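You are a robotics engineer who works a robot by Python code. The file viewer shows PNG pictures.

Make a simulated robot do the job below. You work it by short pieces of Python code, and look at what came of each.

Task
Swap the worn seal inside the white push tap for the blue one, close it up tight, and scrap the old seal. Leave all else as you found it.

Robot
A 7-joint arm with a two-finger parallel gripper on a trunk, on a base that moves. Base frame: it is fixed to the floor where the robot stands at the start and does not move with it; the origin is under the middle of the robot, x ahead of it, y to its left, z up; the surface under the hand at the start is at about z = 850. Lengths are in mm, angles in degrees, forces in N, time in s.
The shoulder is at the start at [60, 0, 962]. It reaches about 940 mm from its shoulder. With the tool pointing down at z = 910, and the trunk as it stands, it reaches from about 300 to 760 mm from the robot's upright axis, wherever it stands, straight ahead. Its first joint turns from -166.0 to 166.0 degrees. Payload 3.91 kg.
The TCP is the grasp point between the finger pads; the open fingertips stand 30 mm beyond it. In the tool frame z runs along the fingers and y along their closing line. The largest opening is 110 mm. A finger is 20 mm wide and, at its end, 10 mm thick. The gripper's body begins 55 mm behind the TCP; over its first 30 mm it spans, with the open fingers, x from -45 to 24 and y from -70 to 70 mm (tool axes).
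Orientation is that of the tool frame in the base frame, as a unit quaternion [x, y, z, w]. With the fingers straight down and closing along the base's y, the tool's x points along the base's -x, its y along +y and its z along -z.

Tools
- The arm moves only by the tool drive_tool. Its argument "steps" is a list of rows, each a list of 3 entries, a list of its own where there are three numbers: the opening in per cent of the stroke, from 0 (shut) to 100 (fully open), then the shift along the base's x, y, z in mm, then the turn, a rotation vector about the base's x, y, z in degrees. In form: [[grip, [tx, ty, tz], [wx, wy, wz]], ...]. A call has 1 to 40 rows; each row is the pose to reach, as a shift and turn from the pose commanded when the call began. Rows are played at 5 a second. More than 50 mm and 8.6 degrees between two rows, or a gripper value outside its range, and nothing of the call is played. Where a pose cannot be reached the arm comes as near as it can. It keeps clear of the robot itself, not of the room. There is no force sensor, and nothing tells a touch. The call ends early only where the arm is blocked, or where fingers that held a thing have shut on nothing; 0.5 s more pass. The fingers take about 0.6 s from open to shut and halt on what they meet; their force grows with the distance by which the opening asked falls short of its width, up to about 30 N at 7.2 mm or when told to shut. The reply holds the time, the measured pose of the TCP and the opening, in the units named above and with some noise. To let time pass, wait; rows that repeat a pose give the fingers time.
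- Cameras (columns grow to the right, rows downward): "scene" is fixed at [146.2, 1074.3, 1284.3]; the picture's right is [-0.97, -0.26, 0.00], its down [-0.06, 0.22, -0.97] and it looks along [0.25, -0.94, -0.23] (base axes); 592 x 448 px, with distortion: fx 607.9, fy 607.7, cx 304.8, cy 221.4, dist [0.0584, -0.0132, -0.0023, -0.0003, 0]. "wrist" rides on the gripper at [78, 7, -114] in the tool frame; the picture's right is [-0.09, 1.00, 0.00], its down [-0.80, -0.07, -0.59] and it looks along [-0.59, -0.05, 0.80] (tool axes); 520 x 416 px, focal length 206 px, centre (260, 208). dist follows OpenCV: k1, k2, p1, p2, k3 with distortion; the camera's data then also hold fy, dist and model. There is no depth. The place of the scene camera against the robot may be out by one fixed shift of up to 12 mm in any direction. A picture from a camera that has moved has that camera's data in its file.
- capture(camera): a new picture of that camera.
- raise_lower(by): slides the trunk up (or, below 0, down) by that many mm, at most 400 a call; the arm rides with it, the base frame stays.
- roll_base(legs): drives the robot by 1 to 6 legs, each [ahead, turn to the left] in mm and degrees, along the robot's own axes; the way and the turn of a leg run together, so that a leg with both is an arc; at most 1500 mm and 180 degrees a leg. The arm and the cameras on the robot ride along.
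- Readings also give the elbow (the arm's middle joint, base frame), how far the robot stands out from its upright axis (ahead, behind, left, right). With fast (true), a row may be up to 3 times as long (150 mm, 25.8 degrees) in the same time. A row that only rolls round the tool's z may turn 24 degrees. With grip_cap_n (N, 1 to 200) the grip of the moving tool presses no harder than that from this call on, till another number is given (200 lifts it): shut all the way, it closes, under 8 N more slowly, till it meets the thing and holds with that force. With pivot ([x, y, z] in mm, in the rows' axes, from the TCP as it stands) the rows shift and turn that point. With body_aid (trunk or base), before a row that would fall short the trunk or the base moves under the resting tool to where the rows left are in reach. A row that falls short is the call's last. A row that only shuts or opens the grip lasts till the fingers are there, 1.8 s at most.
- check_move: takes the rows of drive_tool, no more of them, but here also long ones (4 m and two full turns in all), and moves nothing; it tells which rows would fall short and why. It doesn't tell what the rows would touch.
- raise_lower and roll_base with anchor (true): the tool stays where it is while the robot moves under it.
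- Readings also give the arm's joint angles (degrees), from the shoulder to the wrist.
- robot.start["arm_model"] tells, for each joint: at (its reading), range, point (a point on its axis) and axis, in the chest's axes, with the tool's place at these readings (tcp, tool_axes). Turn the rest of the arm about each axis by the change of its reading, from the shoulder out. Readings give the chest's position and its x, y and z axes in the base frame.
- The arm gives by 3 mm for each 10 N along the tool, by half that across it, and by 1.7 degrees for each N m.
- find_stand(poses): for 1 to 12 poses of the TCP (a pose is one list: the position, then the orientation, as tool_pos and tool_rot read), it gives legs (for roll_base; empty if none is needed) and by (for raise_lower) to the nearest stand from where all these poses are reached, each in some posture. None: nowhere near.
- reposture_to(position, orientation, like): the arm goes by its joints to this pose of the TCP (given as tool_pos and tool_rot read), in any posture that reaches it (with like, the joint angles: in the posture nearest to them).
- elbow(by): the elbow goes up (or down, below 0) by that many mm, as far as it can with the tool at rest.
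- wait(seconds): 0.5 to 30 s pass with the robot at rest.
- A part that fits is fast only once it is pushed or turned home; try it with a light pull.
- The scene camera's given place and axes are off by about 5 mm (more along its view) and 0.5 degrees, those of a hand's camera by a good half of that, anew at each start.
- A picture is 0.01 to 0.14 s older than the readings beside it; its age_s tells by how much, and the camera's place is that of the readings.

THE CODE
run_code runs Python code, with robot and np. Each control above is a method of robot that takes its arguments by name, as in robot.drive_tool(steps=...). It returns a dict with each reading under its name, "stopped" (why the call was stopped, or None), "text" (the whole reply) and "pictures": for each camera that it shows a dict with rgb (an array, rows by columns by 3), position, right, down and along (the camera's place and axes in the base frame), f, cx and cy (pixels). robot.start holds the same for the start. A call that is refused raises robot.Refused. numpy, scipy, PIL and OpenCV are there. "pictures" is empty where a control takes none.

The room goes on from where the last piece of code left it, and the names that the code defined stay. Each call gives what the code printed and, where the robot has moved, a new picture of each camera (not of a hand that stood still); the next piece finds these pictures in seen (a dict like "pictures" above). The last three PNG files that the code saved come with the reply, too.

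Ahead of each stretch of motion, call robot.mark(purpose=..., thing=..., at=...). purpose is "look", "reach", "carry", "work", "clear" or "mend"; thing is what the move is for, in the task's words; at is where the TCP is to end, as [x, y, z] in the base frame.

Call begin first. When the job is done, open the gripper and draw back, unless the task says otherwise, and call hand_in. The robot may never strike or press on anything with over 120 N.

Request:
begin()

```text
The code runs in /workdir/runs/start0.
time_s: 0.0
tool_pos: [393.2, -121.6, 1156.5]
tool_rot: [0.0, 1.0, 0.0, -0.001]
opening: 109.9
joint angles: [10.9, -5.2, -8.3, 98.3, -0.8, 86.8, -19.2]
elbow: [61.4, -4.4, 1345.4]
trunk travel left (down, up): [-407.0, 203.0]
robot x, y, heading: [-1.9, -0.1, -0.2]
stands out: [443.0, 250.0, 258.0, 258.0]
chest position: [0.3, 0.4, 961.8]
chest axes: [[1.0, 0.0, 0.0], [0.0, 1.0, 0.0], [0.0, 0.0, 1.0]]
at 0 s; pictures: scene, wrist
```

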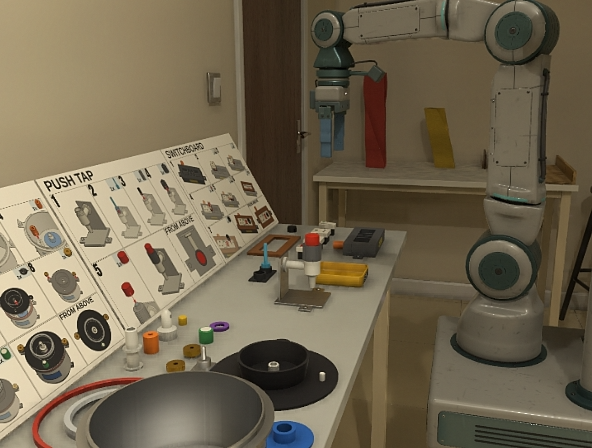

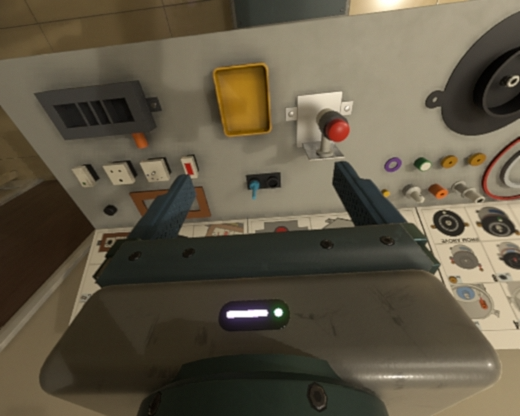

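```python
import cv2
from PIL import Image
print(robot.start.keys())
print(robot.start['arm_model'])
P=robot.start['pictures']
for k in P: print(k,{a:b for a,b in P[k].items() if a!='rgb'})
def crop(img,x0,y0,x1,y1,s,name):
    c=img[y0:y1,x0:x1]
    c=cv2.resize(c,None,fx=s,fy=s,interpolation=cv2.INTER_CUBIC)
    Image.fromarray(c).save(name)
crop(P['scene']['rgb'],30,140,240,350,5,'a.png')
crop(P['scene']['rgb'],230,210,390,330,7,'b.png')
crop(P['wrist']['rgb'],190,40,390,250,5,'c.png')
```

```text
dict_keys(['stopped', 'text', 'time_s', 'tool_pos', 'tool_rot', 'opening', 'joint angles', 'elbow', 'trunk travel left (down, up)', 'robot x, y, heading', 'stands out', 'chest position', 'chest axes', 'pictures', 'arm_model'])
{'at': [10.92, -5.24, -8.34, 98.35, -0.75, 86.84, -19.18], 'range': [[-164.0, 164.0], [-84.0, 118.0], [-147.0, 147.0], [2.0, 147.0], [-164.0, 164.0], [-115.0, 115.0], [-172.0, 172.0]], 'point': [[60.0, 0.0, -159.9], [60.0, 0.0, 0.1], [49.8, 1.9, 113.6], [61.5, -5.9, 381.9], [168.9, -43.8, 413.4], [393.3, -121.9, 400.3], [393.3, -121.9, 330.3]], 'axis': [[0.0, 0.0, -1.0], [0.1894, 0.9819, 0.0], [-0.0896, 0.0172, 0.9958], [0.3293, 0.9441, 0.0133], [0.943, -0.3281, -0.0553], [0.3286, 0.9445, 0.0002], [-0.0001, 0.0002, -1.0]], 'slides': [False, False, False, False, False, False, False], 'tcp': [393.3, -121.9, 195.3], 'tool_axes': [[-1.0, 0.0001, 0.0001], [0.0001, 1.0, 0.0002], [-0.0001, 0.0002, -1.0]]}
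scene {'position': array([ 146.2, 1074.3, 1284.3]), 'right': array([-0.966 , -0.2586,  0.    ]), 'down': array([-0.0599,  0.2237, -0.9728]), 'along': array([ 0.2515, -0.9397, -0.2316]), 'f': 607.9, 'cx': 304.8, 'cy': 221.4, 'fy': 607.7, 'dist': array([ 0.0584, -0.0132, -0.0023, -0.0003,  0.    ]), 'model': 'radial', 'age_s': 0.106}
wrist {'position': array([ 316.3, -115.3, 1269.2]), 'right': array([0.0868, 0.9962, 0.0017]), 'down': array([ 0.8011, -0.0709,  0.5943]), 'along': array([ 0.5922, -0.0502, -0.8042]), 'f': 206.2, 'cx': 260.0, 'cy': 208.0, 'age_s': 0.029}
at 0 s; pictures: a.png, b.png, c.png
```

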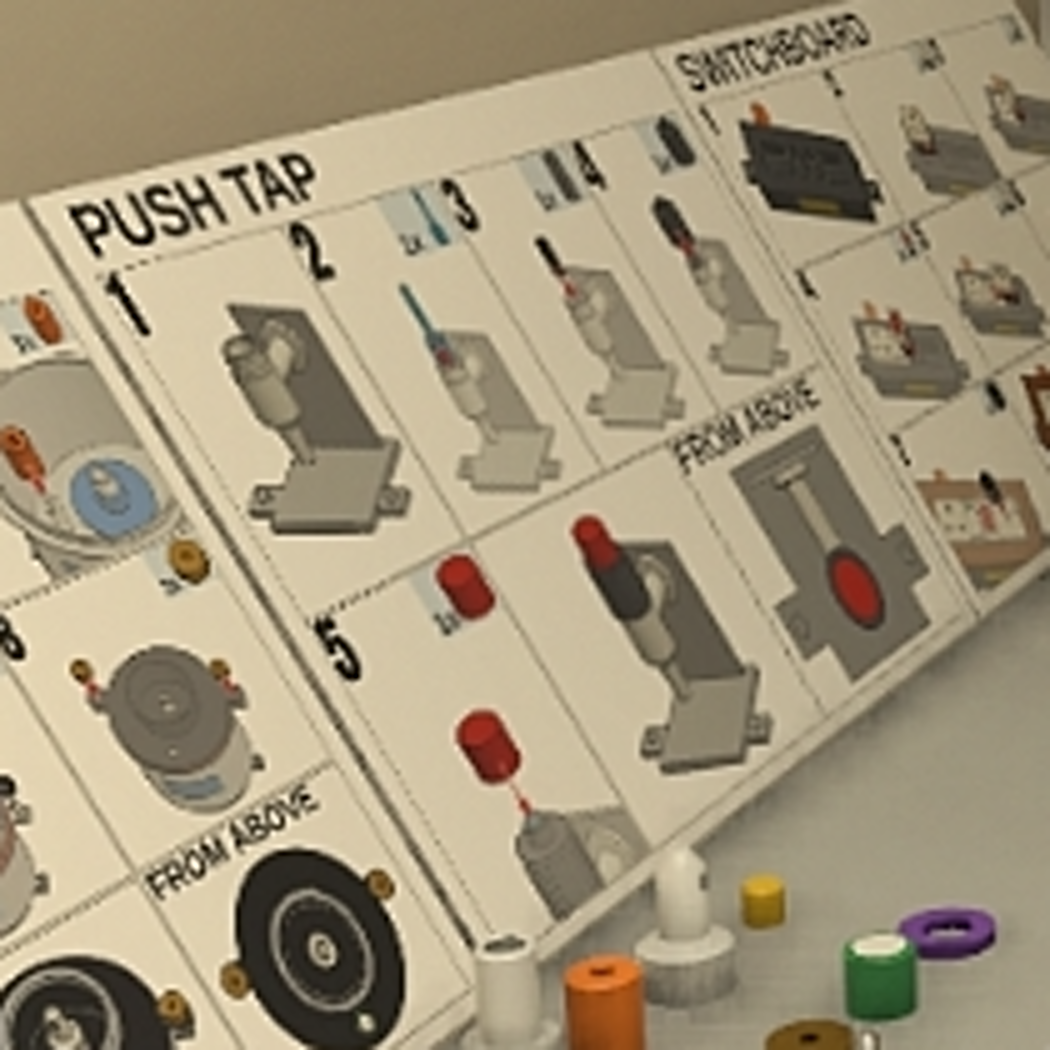

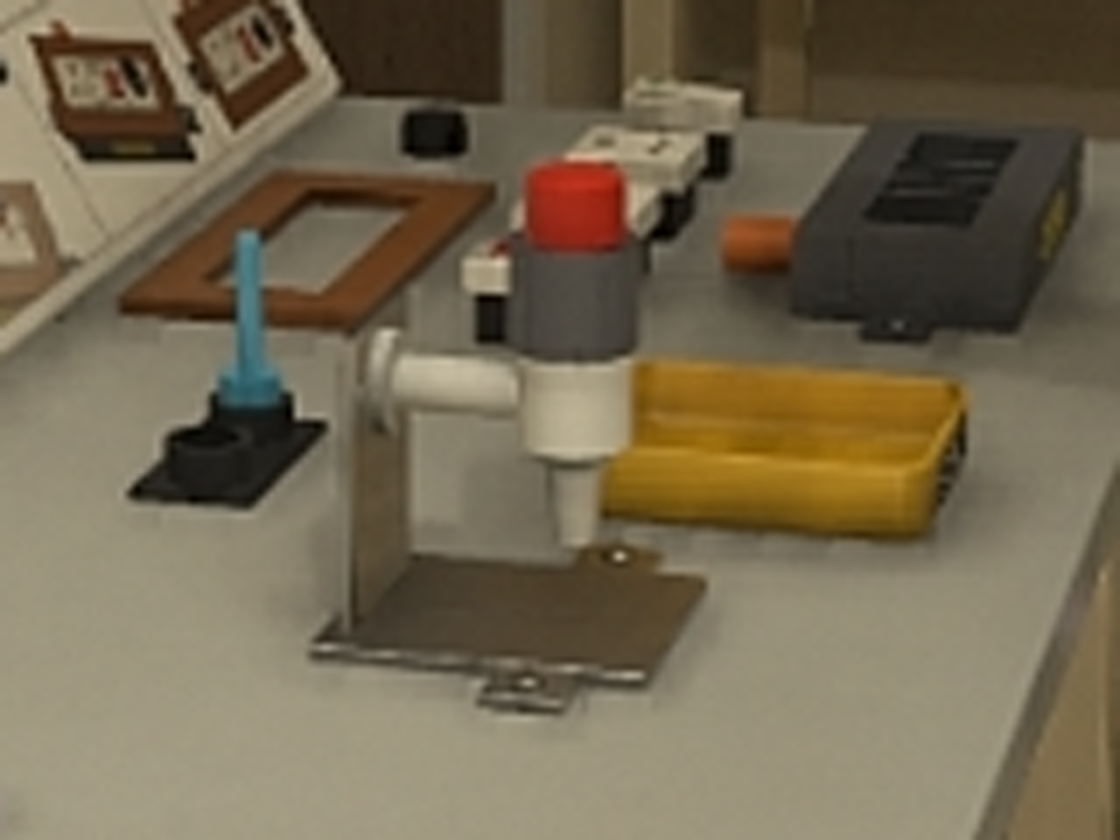

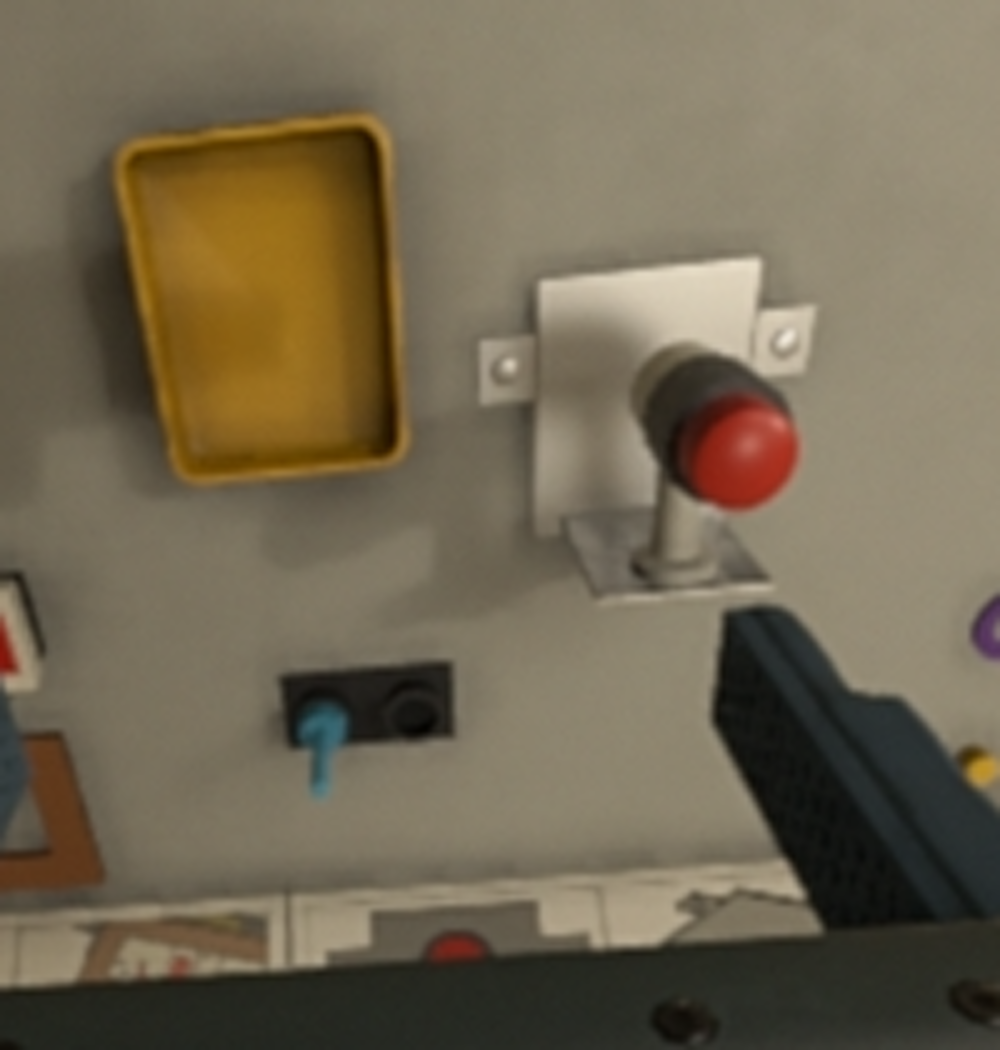

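```python
def avg(cam,n=8):
    L=[robot.capture(camera=cam)['pictures'][cam] for i in range(n)]
    p=dict(L[-1]); p['rgbf']=np.mean([l['rgb'].astype(float) for l in L],0); p['rgb']=p['rgbf'].round().astype(np.uint8)
    for k in ['position','right','down','along']:
        p[k]=np.mean([l[k] for l in L],0)
    return p
S0=avg('scene',12); W0=avg('wrist',12)
def crop(img,x0,y0,x1,y1,s,name,grid=True,gam=1.0):
    c=img[y0:y1,x0:x1]
    c=(255*(c/255.)**gam).astype(np.uint8)
    c=cv2.resize(c,None,fx=s,fy=s,interpolation=cv2.INTER_LANCZOS4).copy()
    if grid:
        st=10 if s>=5 else 20
        for x in range((x0//st+1)*st,x1,st):
            X=int((x-x0+.5)*s); cv2.line(c,(X,0),(X,8),(0,255,0),1); cv2.putText(c,str(x),(X-12,20),0,.4,(0,255,0),1)
        for y in range((y0//st+1)*st,y1,st):
            Y=int((y-y0+.5)*s); cv2.line(c,(0,Y),(8,Y),(0,255,0),1); cv2.putText(c,str(y),(10,Y+4),0,.4,(0,255,0),1)
    if name: Image.fromarray(c).save(name)
    return c
src=np.float32([[34,180],[160,150],[226,264],[127,335]])
H=cv2.getPerspectiveTransform(src,np.float32([[0,0],[1200,0],[1200,900],[0,900]]))
Image.fromarray(cv2.warpPerspective(S0['rgb'],H,(1200,900),flags=cv2.INTER_LANCZOS4)).save('a.png')
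crop(S0['rgb'],240,220,340,320,10,'b.png')
crop(S0['rgb'],95,155,195,245,11,'c.png',False)
print(W0['position'],W0['right'],W0['along'])
```

```text
[ 316.3 -115.3 1269.2] [0.0868 0.9962 0.0017] [ 0.5922 -0.0502 -0.8042]
at 0 s; pictures: a.png, b.png, c.png
```

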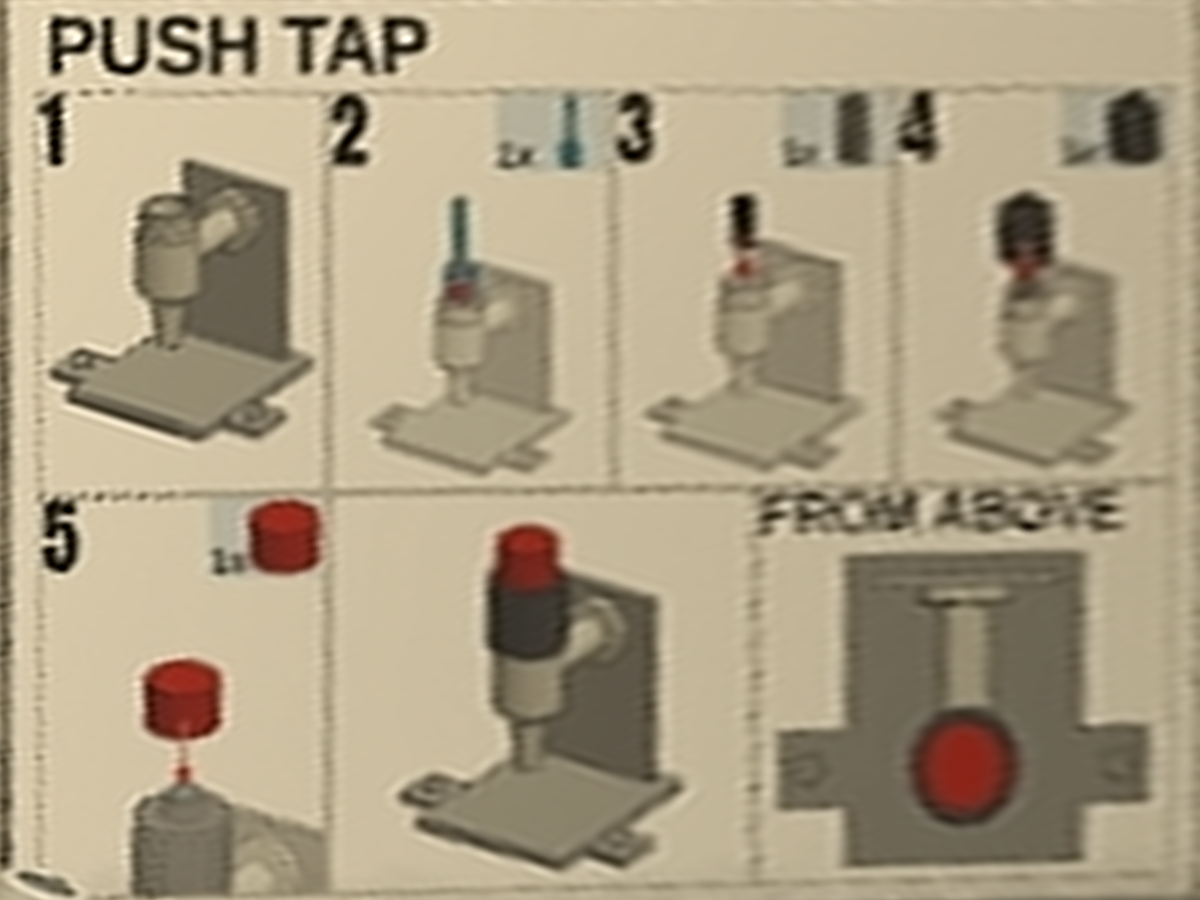

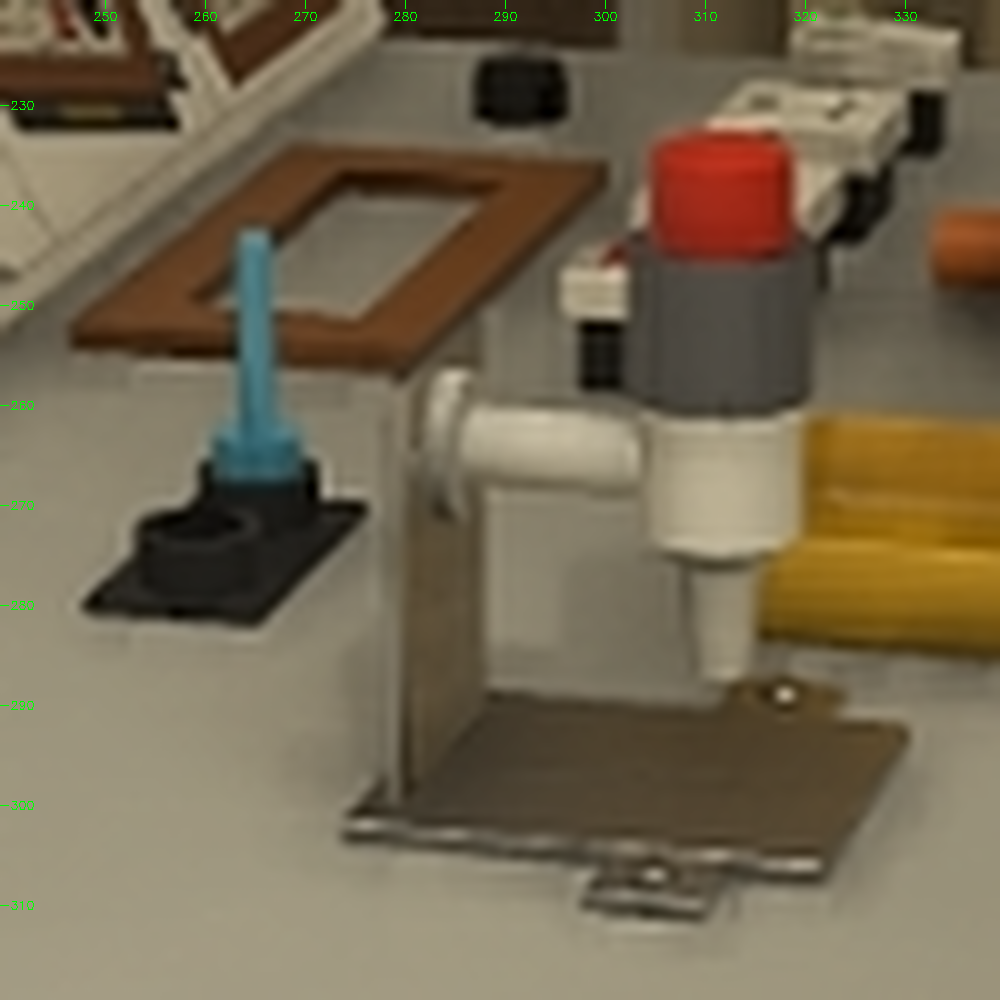

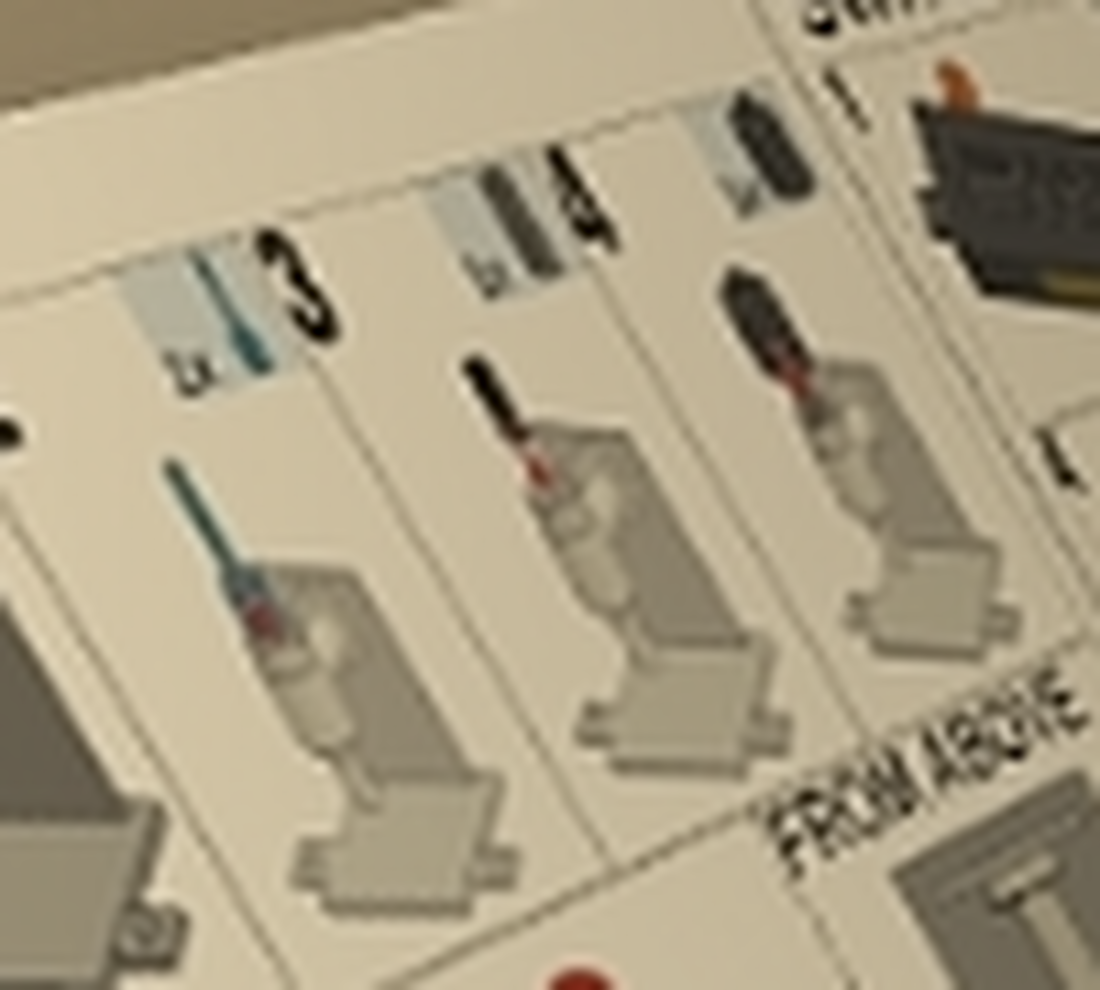

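```python
from scipy.spatial.transform import Rotation as Rot
from scipy.optimize import least_squares
np.set_printoptions(precision=2,suppress=True)
def K(p): return np.array([[p['f'],0,p['cx']],[0,p.get('fy',p['f']),p['cy']],[0,0,1.]])
def RC(p): return np.array([p['right'],p['down'],p['along']])
def ray(p,u,v):
    n=cv2.undistortPoints(np.array([[[u,v]]],float),K(p),np.array(p.get('dist',np.zeros(5)),float))[0,0]
    d=RC(p).T@np.array([n[0],n[1],1]); return np.array(p['position'],float),d/np.linalg.norm(d)
def proj(p,X):
    X=np.atleast_2d(X).astype(float); c=(X-p['position'])@RC(p).T
    return cv2.projectPoints(c,np.zeros(3),np.zeros(3),K(p),np.array(p.get('dist',np.zeros(5)),float))[0][:,0]
def onz(p,u,v,z):
    o,d=ray(p,u,v); return o+d*(z-o[2])/d[2]
def tri(*obs):
    A=np.zeros((3,3));b=np.zeros(3);R=[]
    for p,u,v in obs:
        o,d=ray(p,u,v);M=np.eye(3)-np.outer(d,d);A+=M;b+=M@o;R.append((M,o))
    X=np.linalg.solve(A,b); return X,[round(float(np.linalg.norm(M@(X-o))),2) for M,o in R]
w=lambda X,Y:(W0,190+X/5-.5,40+Y/5-.5)
print('button',tri((S0,311.7,234.5),w(742,457)))
print('blue top',tri((S0,265,242.8),w(320,790)))
print('screw near',tri((S0,305,306.8),w(785,342)))
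print('screw far',tri((S0,318,288.8),w(507,369)))
print('empty socket',tri((S0,259.2,271.8),w(415,713)))
print('plate corner',tri((S0,330.3,292.3),w(539,281)),tri((S0,322,305.5),w(761,258)))
crop(W0['rgb'],275,80,365,170,11,'a.png'); crop(W0['rgb'],235,160,295,210,16,'b.png',gam=.7);crop(S0['rgb'],310,245,385,300,14,'c.png')
```

```text
button (array([415.32, -16.08, 987.77]), [9.38, 9.38])
blue top (array([ 554.7 , -146.73,  924.52]), [9.93, 9.93])
screw near (array([414.67,  36.86, 861.88]), [8.85, 8.85])
screw far (array([414.51, -64.11, 862.93]), [8.59, 8.59])
empty socket (array([ 553.6 , -105.09,  871.12]), [10.74, 10.74])
plate corner (array([386.55, -53.01, 862.52]), [8.36, 8.36]) (array([385.76,  23.43, 863.1 ]), [8.07, 8.07])
at 0 s; pictures: a.png, b.png, c.png
```

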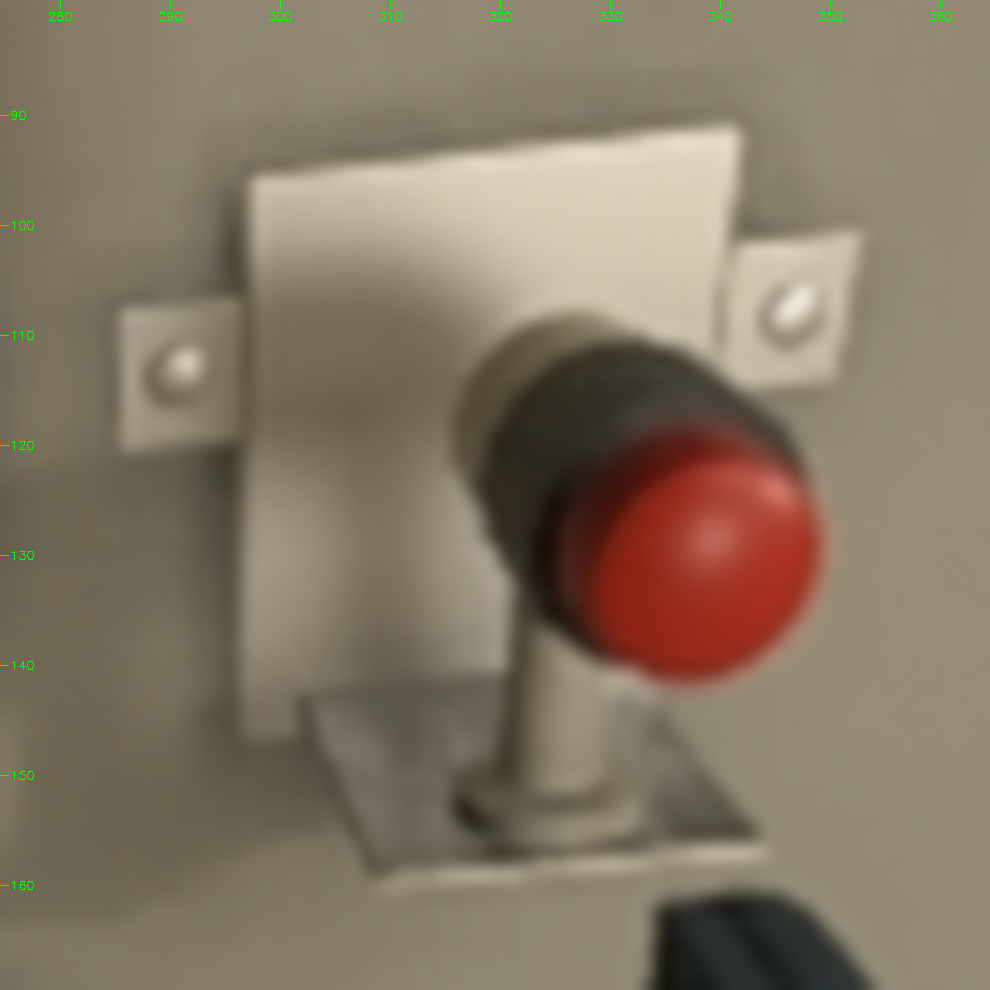

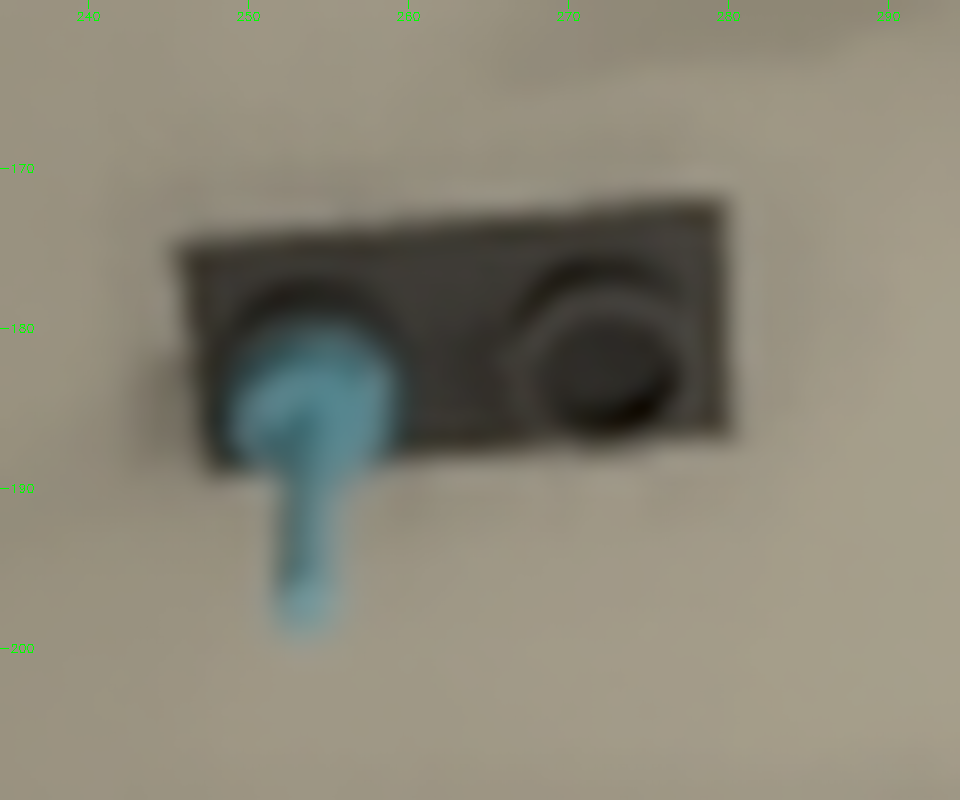

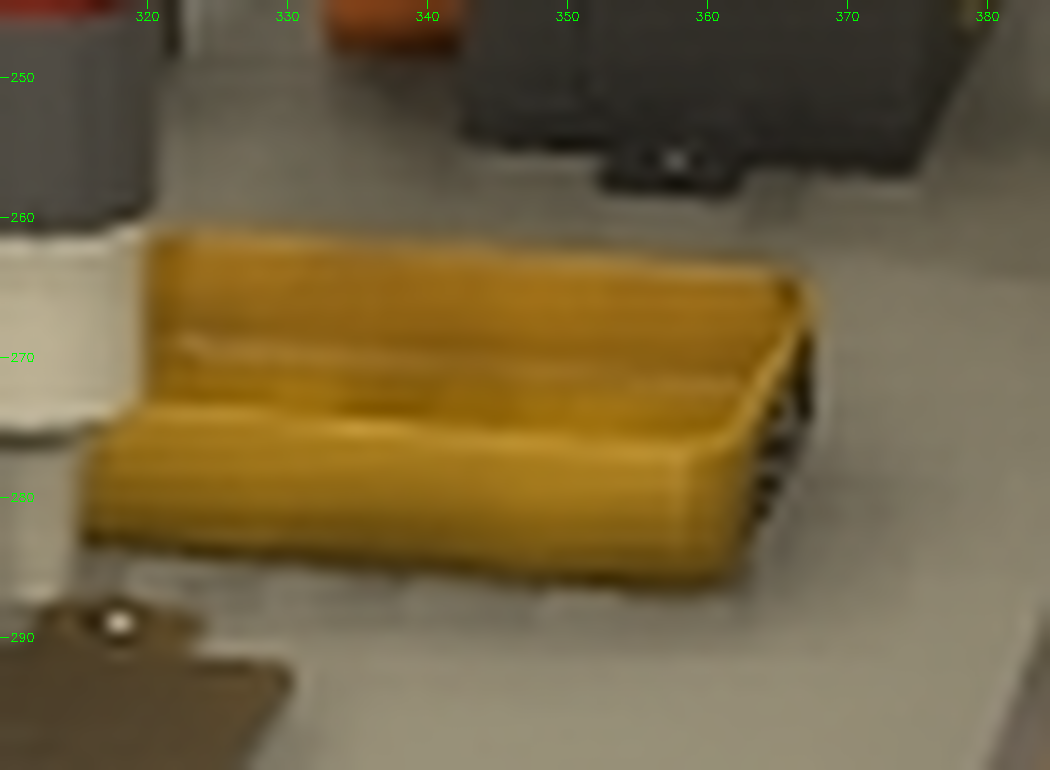

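```python
st=robot.start
def pose(r): return np.array(r['tool_pos'],float),Rot.from_quat(r['tool_rot'])
p0,R0=pose(st)
def over(p,pts,x0,y0,x1,y1,s,name,gam=1.0,lines=()):
    c=crop(p['rgb'],x0,y0,x1,y1,s,None,gam=gam)
    if len(pts):
      for u,v in proj(p,pts):
        cv2.circle(c,(int((u-x0+.5)*s),int((v-y0+.5)*s)),3,(255,0,255),-1)
    for L in lines:
        q=((proj(p,L)-[x0,y0]+.5)*s).round().astype(np.int32); cv2.polylines(c,[q],False,(0,255,255),1)
    if name: Image.fromarray(c).save(name)
    return c
pts=[p0+R0.apply([x,y,z]) for x in(-10,10) for y in(-55,55,-65,65) for z in (30,)]+[p0]
over(S0,pts,295,50,400,175,8,'a.png',.7)
over(W0,pts,110,140,430,280,4,'b.png',.6)
crop(W0['rgb'],0,0,520,416,2,'c.png')
print(proj(S0,pts),proj(W0,pts))
```

```text
[[340.69 153.84]
 [329.09 160.67]
 [341.66 153.27]
 [327.93 161.35]
 [350.09 154.11]
 [339.26 161.01]
 [350.99 153.54]
 [338.18 161.7 ]
 [340.2  142.24]] [[194.5  194.72]
 [330.27 184.45]
 [182.59 195.62]
 [343.07 183.48]
 [187.28 172.76]
 [333.41 160.89]
 [174.51 173.79]
 [347.23 159.77]
 [260.31 200.56]]
at 0 s; pictures: a.png, b.png, c.png
```

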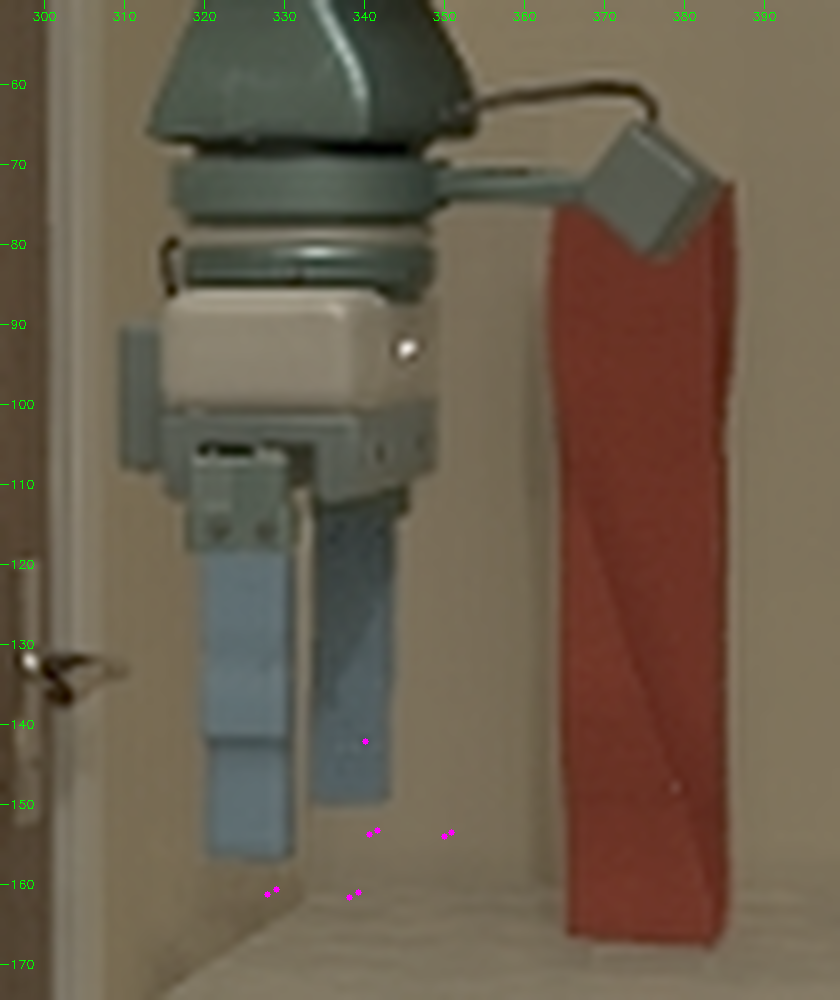

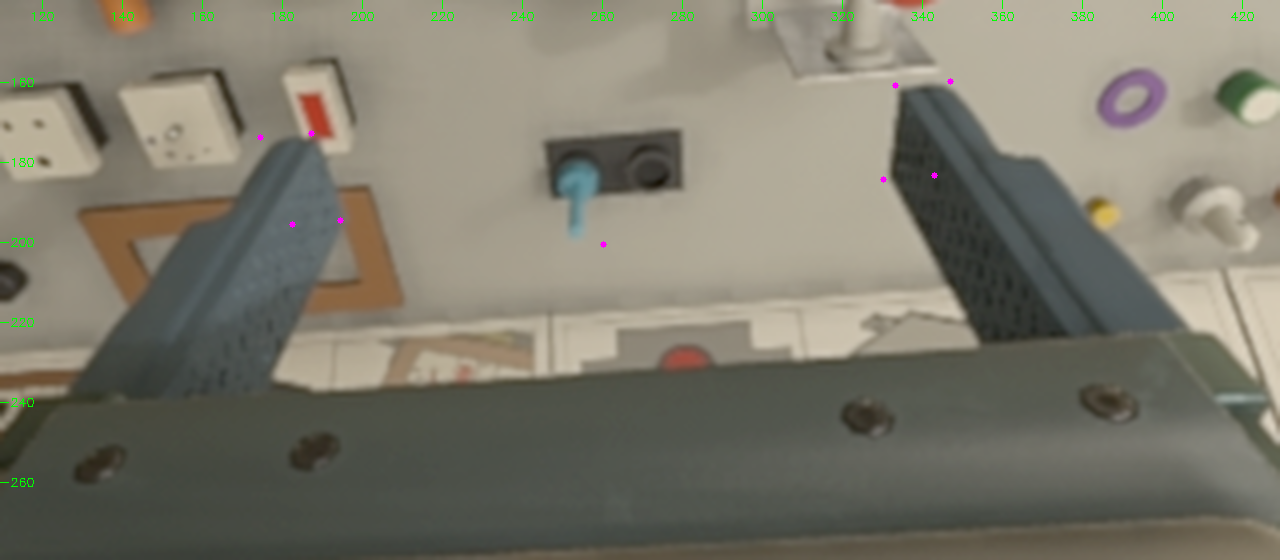

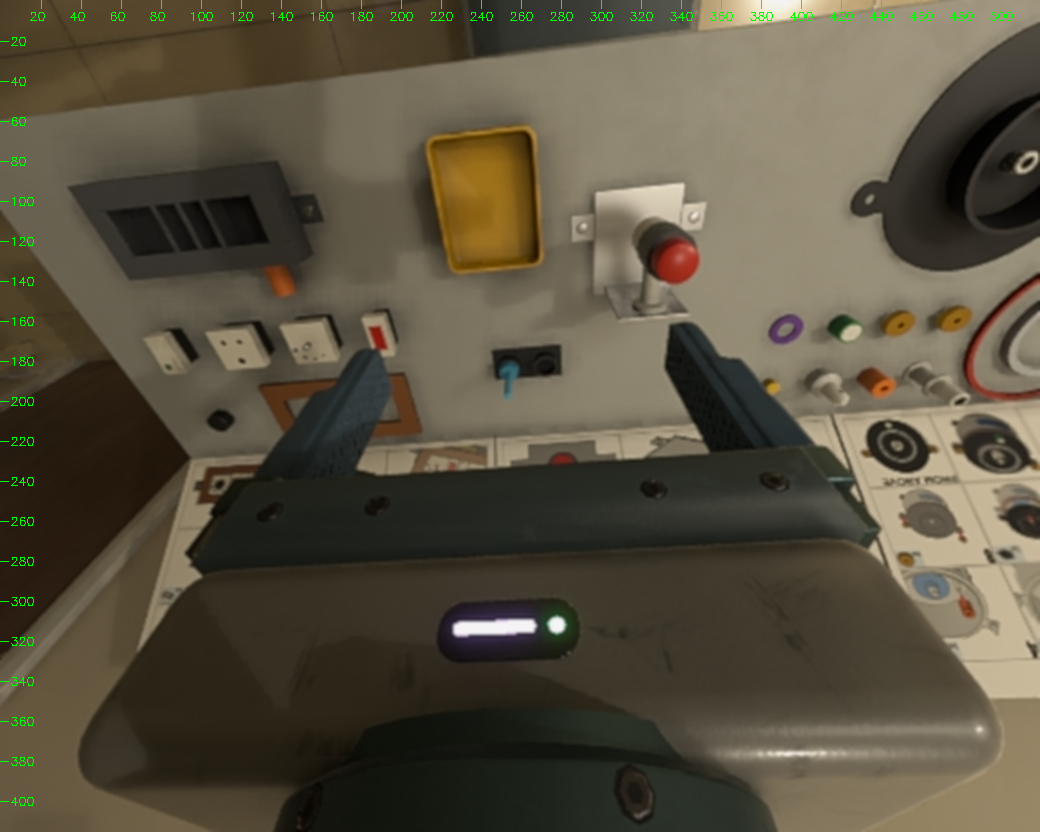

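```python
def fixS(p):
    q=dict(p); q['cx']=304.8-3.75; q['cy']=221.4-2.15; q['position']=np.array([146.2,1074.3,1284.3])+np.array(p['right'])*7.5+np.array(p['down'])*4.3; return q
S=fixS(S0)
print(proj(S,pts))
print('button',tri((S,311.7,234.5),(W0,338.6,130.8)))
print('blue top',tri((S,265,242.8),(W0,253.4,197.4)))
print('screw near',tri((S,305,306.8),(W0,346.6,108.2)))
print('screw far',tri((S,318,288.8),(W0,290.6,113.5)))
print('empty socket',tri((S,259.2,271.8),(W0,272.4,182.5)))
print('plate corner',tri((S,330.3,292.3),(W0,297.2,95.6)),tri((S,322,305.5),(W0,342,91)))
for uv in [(213,70),(267,63),(271,131),(226,136)]: print('tray',onz(W0,*uv,872))
def hz(p,u,v,xy):
    o,d=ray(p,u,v); t=((np.array(xy)-o[:2])@d[:2])/(d[:2]@d[:2]); return o+t*d
for n,uv in dict(btop=(311.7,234.5),bl=(304.6,240),br=(318.9,240),captop=(311.5,243.5),cl=(302.2,252),cr=(320.8,252),capbot=(311.5,258.7),bodyl=(304,267),bodyr=(319.8,267),bodybot=(311.7,273),spout=(311.7,287)).items(): print(n,hz(S,*uv,(408,-12)))
for n,uv in dict(top=(265,242.8),l=(263.3,248),r=(266.8,248),sealtop=(265.2,264),sl=(260.8,265),sr=(269.6,265)).items(): print(n,hz(S,*uv,(548,-146)))
```

```text
[[333.37 149.64]
 [321.45 156.29]
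 [334.36 149.08]
 [320.26 156.95]
 [342.75 149.91]
 [331.6  156.62]
 [343.67 149.35]
 [330.49 157.29]
 [332.69 137.94]]
button (array([408.15, -15.65, 982.79]), [0.99, 0.99])
blue top (array([ 546.55, -148.  ,  920.42]), [1.01, 1.01])
screw near (array([407.91,  37.1 , 856.35]), [0.45, 0.45])
screw far (array([407.69, -65.36, 856.25]), [0.09, 0.09])
empty socket (array([ 546.39, -106.64,  866.75]), [1.37, 1.37])
plate corner (array([379.36, -53.58, 855.6 ]), [0.29, 0.29]) (array([378.58,  24.22, 857.15]), [0.09, 0.09])
tray [ 328.28 -191.22  872.  ]
tray [ 326.64 -104.42  872.  ]
tray [ 431.54 -103.91  872.  ]
tray [ 433.33 -189.76  872.  ]
btop [408.19 -11.95 984.1 ]
bl [421.24  -8.54 973.23]
br [394.79 -15.11 973.36]
captop [408.49 -11.88 966.32]
cl [425.64  -7.32 949.41]
cr [391.08 -15.92 949.59]
capbot [408.37 -11.91 936.01]
bodyl [422.28  -8.26 919.29]
bodyr [392.74 -15.56 919.48]
bodybot [407.88 -12.03 907.17]
spout [407.77 -12.06 878.62]
top [ 546.89 -146.37  921.41]
l [ 550.57 -145.13  909.63]
r [ 543.3  -147.56  909.5 ]
sealtop [ 547.1 -146.3  872.8]
sl [ 556.3  -143.15  870.7 ]
sr [ 537.9  -149.3   870.32]
at 0 s; pictures: none, as the robot has not moved
```

```python
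from scipy.ndimage import gaussian_filter1d
CMD=dict(p=p0.copy(),R=R0,g=110.0,yaw=0.0)
RD=Rot.from_quat([0,1,0,0])
def RY(yaw): return Rot.from_euler('z',yaw,degrees=True)*RD
LOG=[]
def plan(wps,v=35,w=8,rnd=12,ease=True):
    # wps: (x,y,z,yaw,opening mm)
    Q=np.array([[*CMD['p'],CMD['yaw'],CMD['g']]]+[list(q) for q in wps],float)
    d=np.diff(Q,axis=0); L=np.maximum.reduce([np.linalg.norm(d[:,:3],axis=1)/v,np.abs(d[:,3])/w,np.full(len(d),1e-3)])
    s=np.r_[0,np.cumsum(L)]; N=2000; ss=np.linspace(0,s[-1],N)
    D=np.stack([np.interp(ss,s,Q[:,i]) for i in range(5)],1)
    if len(wps)>1 and rnd>0:
        sg=rnd/v/s[-1]*N; m=min(int(4*sg)+1,N-1)
        E=np.vstack([2*D[0]-D[m:0:-1],D,2*D[-1]-D[-2:-m-2:-1]]); D=gaussian_filter1d(E,sg,axis=0,mode='nearest')[m:m+N]; D[-1]=Q[-1]
    n=1
    while True:
        vv=np.array([min(1,(i+1)/2.5,(n-i)/3.) if ease else 1 for i in range(n)])
        if vv.sum()>=s[-1]: break
        n+=1
    t=np.cumsum(vv)/vv.sum()*s[-1]
    return np.stack([np.interp(t,ss,D[:,i]) for i in range(5)],1)
def rows(T):
    return [[float(np.clip(q[4]/1.1,0,100)),(q[:3]-CMD['p']).tolist(),(RY(q[3])*CMD['R'].inv()).as_rotvec(degrees=True).tolist()] for q in T]
def yawof(r):
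    M=(Rot.from_quat(r['tool_rot'])*RD.inv()).as_matrix(); return np.degrees(np.arctan2(M[1,0],M[0,0])),np.degrees(M[:2,2])
def rep(r):
    y,t=yawof(r); print('t',r['time_s'],'pos',r['tool_pos'],'cmd',CMD['p'],'yaw %.1f/%.1f'%(y,CMD['yaw']),'tilt',t,'open',r['opening'],'j',r['joint angles'],'stop',r['stopped'])
def play(T,**kw):
    T=np.array(T,float)
    r=robot.drive_tool(steps=rows(T),**kw); q=T[-1]
    CMD.update(p=q[:3].copy(),R=RY(q[3]),yaw=q[3],g=q[4]); LOG.append(r); rep(r)
    if r['stopped']: print(r['text'])
    return r
def go(wps,v=35,w=8,rnd=12,ease=True,**kw): return play(plan(wps,v,w,rnd,ease),**kw)
def grip(g,**kw): return play([[*CMD['p'],CMD['yaw'],g]],**kw)
V={}
def snap(name,n=6):
    L=[robot.capture(camera='wrist') for i in range(n)]
    p=dict(L[-1]['pictures']['wrist']); p['rgbf']=np.mean([l['pictures']['wrist']['rgb'].astype(float) for l in L],0); p['rgb']=p['rgbf'].round().astype(np.uint8)
    for k in ['position','right','down','along']: p[k]=np.mean([l['pictures']['wrist'][k] for l in L],0)
    p['tp']=np.mean([l['tool_pos'] for l in L],0) if 'tool_pos' in L[0] else np.array(LOG[-1]['tool_pos'])
    p['tR']=Rot.from_quat([l['tool_rot'] for l in L]).mean() if 'tool_rot' in L[0] else Rot.from_quat(LOG[-1]['tool_rot'])
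    s=fixS(avg('scene',n)); V[name]=(p,s); return p,s
W0['tp']=p0;W0['tR']=R0;V['start']=(W0,S)
robot.mark(purpose='reach',thing='red button of the push tap',at=[408,-14.5,1030])
r=go([(408,-14.5,1060,0,55),(408,-14.5,1030,0,50)])
print(r['text'])
W,S=snap('h1')
over(W,[[408,-14.5,983]],200,110,330,230,8,'a.png',.8)
over(S,[W['tp']+W['tR'].apply([x,y,30]) for x in(-10,10) for y in(-25,35)],275,180,355,280,10,'b.png',.8)
```

```text
t 2.1 pos [407.8, -14.7, 1029.7] cmd [ 408.   -14.5 1030. ] yaw -0.1/0.0 tilt [-0.34  0.23] open 48.8 j [3.7, -3.9, 1.4, 118.0, -0.1, 65.5, -2.3] stop None
time_s: 2.1
tool_pos: [407.8, -14.7, 1029.7]
tool_rot: [0.001, 1.0, -0.002, 0.003]
opening: 48.8
joint angles: [3.7, -3.9, 1.4, 118.0, -0.1, 65.5, -2.3]
elbow: [72.2, 0.6, 1342.1]
joints allow a turn about the tool's z of: [170.0, -170.0]
trunk travel left (down, up): [-407.0, 203.0]
robot x, y, heading: [-1.9, -0.1, -0.2]
stands out: [453.0, 250.0, 258.0, 258.0]
chest position: [0.3, 0.4, 961.8]
chest axes: [[1.0, 0.0, 0.0], [0.0, 1.0, 0.0], [0.0, 0.0, 1.0]]
at 2 s; pictures: scene, wrist, a.png, b.png
```

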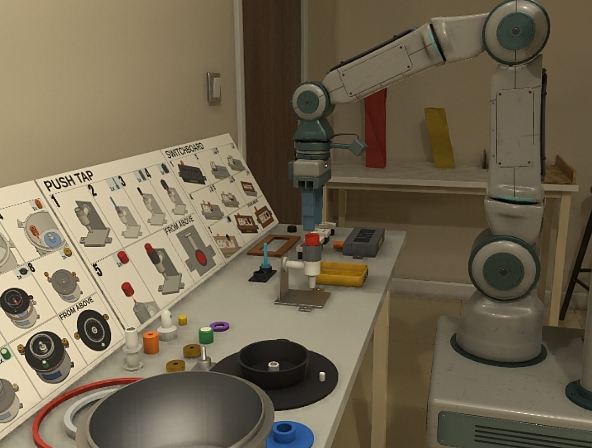

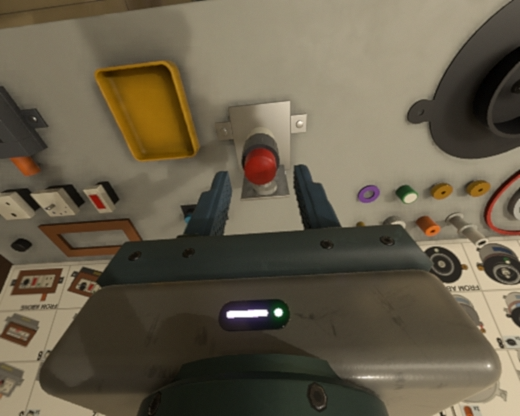

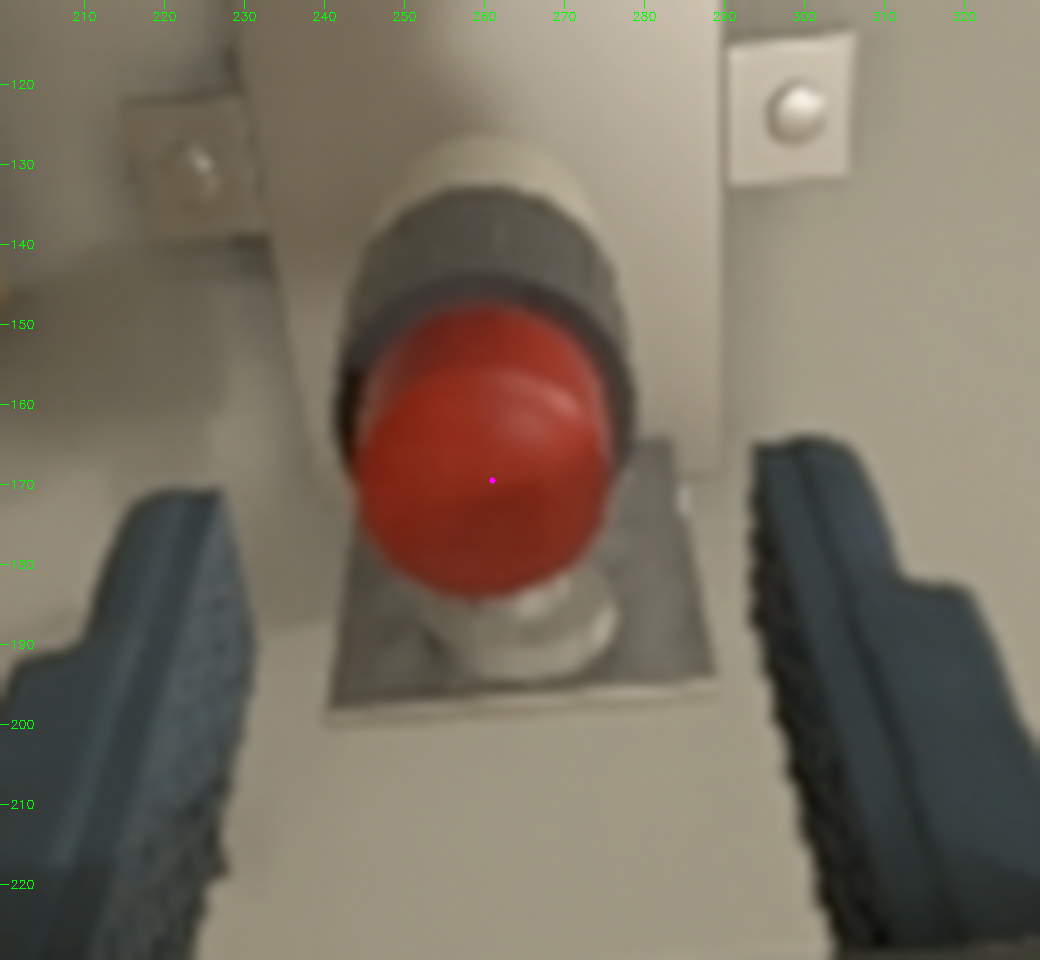

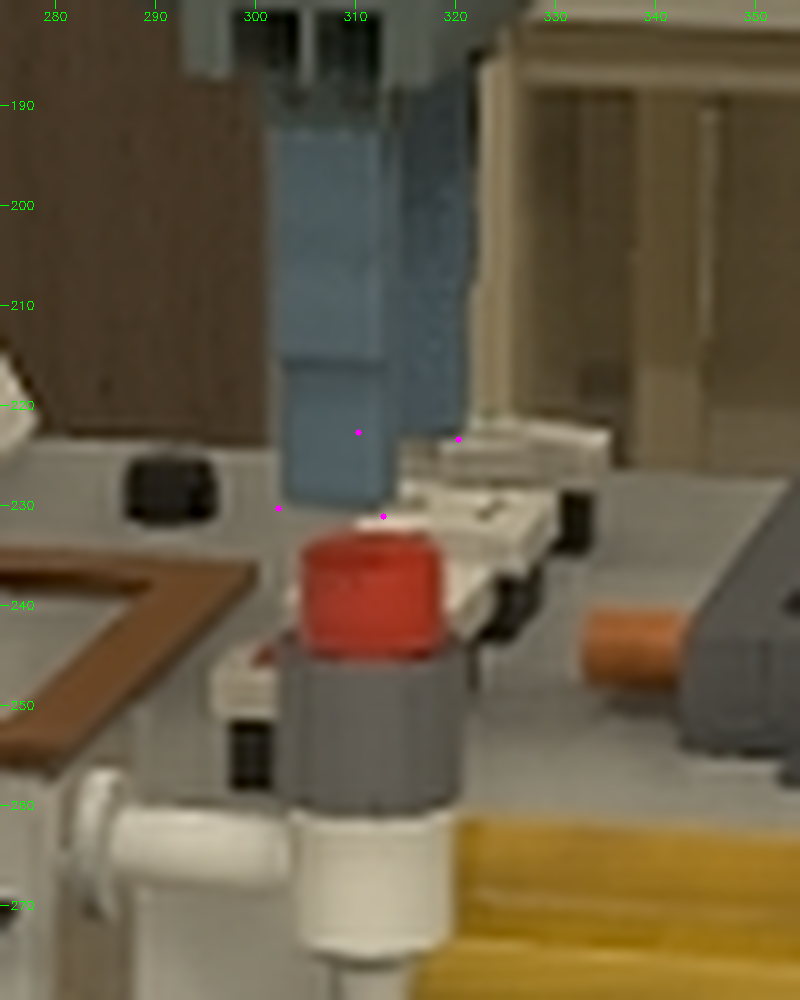

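```python
print(W['tp'],W['tR'].as_quat()*1000, robot.capture(camera='wrist').keys())
print(proj(W,[W['tp']+W['tR'].apply([x,y,30]) for x in(10,-10) for y in(-24.4,24.4)]))
print('cam in tool',W['tR'].inv().apply(W['position']-W['tp']),R0.inv().apply(W0['position']-p0))
print(tri((W0,338.6,130.8),(W,259.9,169.9)))
print(tri((W0,346.6,108.2),(W,299,123.4)),tri((W0,290.6,113.5),(W,223.3,131)))
print(tri((W0,308.7,159.9),(W,240.5,199.7)),tri((W0,344.3,157),(W,289.3,195.5)))
def circ(c,r,n=60):
    a=np.linspace(0,2*np.pi,n); return np.array(c)+np.stack([r*np.cos(a),r*np.sin(a),0*a],1)
ax=(408.3,-15.3)
L=[circ([*ax,982.5],13.5),circ([*ax,965],13.5),circ([*ax,965],17.5),circ([*ax,936],17.5),circ([*ax,907],15.5)]
over(W,[],220,110,310,210,10,'a.png',.8,L);over(S,[],285,215,340,290,13,'b.png',.8,L);over(W0,[],300,95,360,155,14,'c.png',.8,L)
```

```text
[ 407.8  -14.7 1029.7] [  1.   999.99  -2.     3.  ] dict_keys(['stopped', 'text', 'taken', 'pictures'])
[[227.57 170.06]
 [292.22 164.78]
 [231.99 192.4 ]
 [292.09 187.83]]
cam in tool [  77.24    5.79 -112.89] [  77.13    6.3  -112.55]
(array([407.55, -15.74, 983.15]), [0.57, 0.57])
(array([406.77,  35.68, 860.02]), [0.12, 0.12]) (array([407.93, -65.38, 857.11]), [0.52, 0.52])
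(array([466.1 , -44.33, 938.94]), [0.59, 0.59]) (array([464.25,  13.74, 941.56]), [0.13, 0.13])
at 2 s; pictures: a.png, b.png, c.png
```

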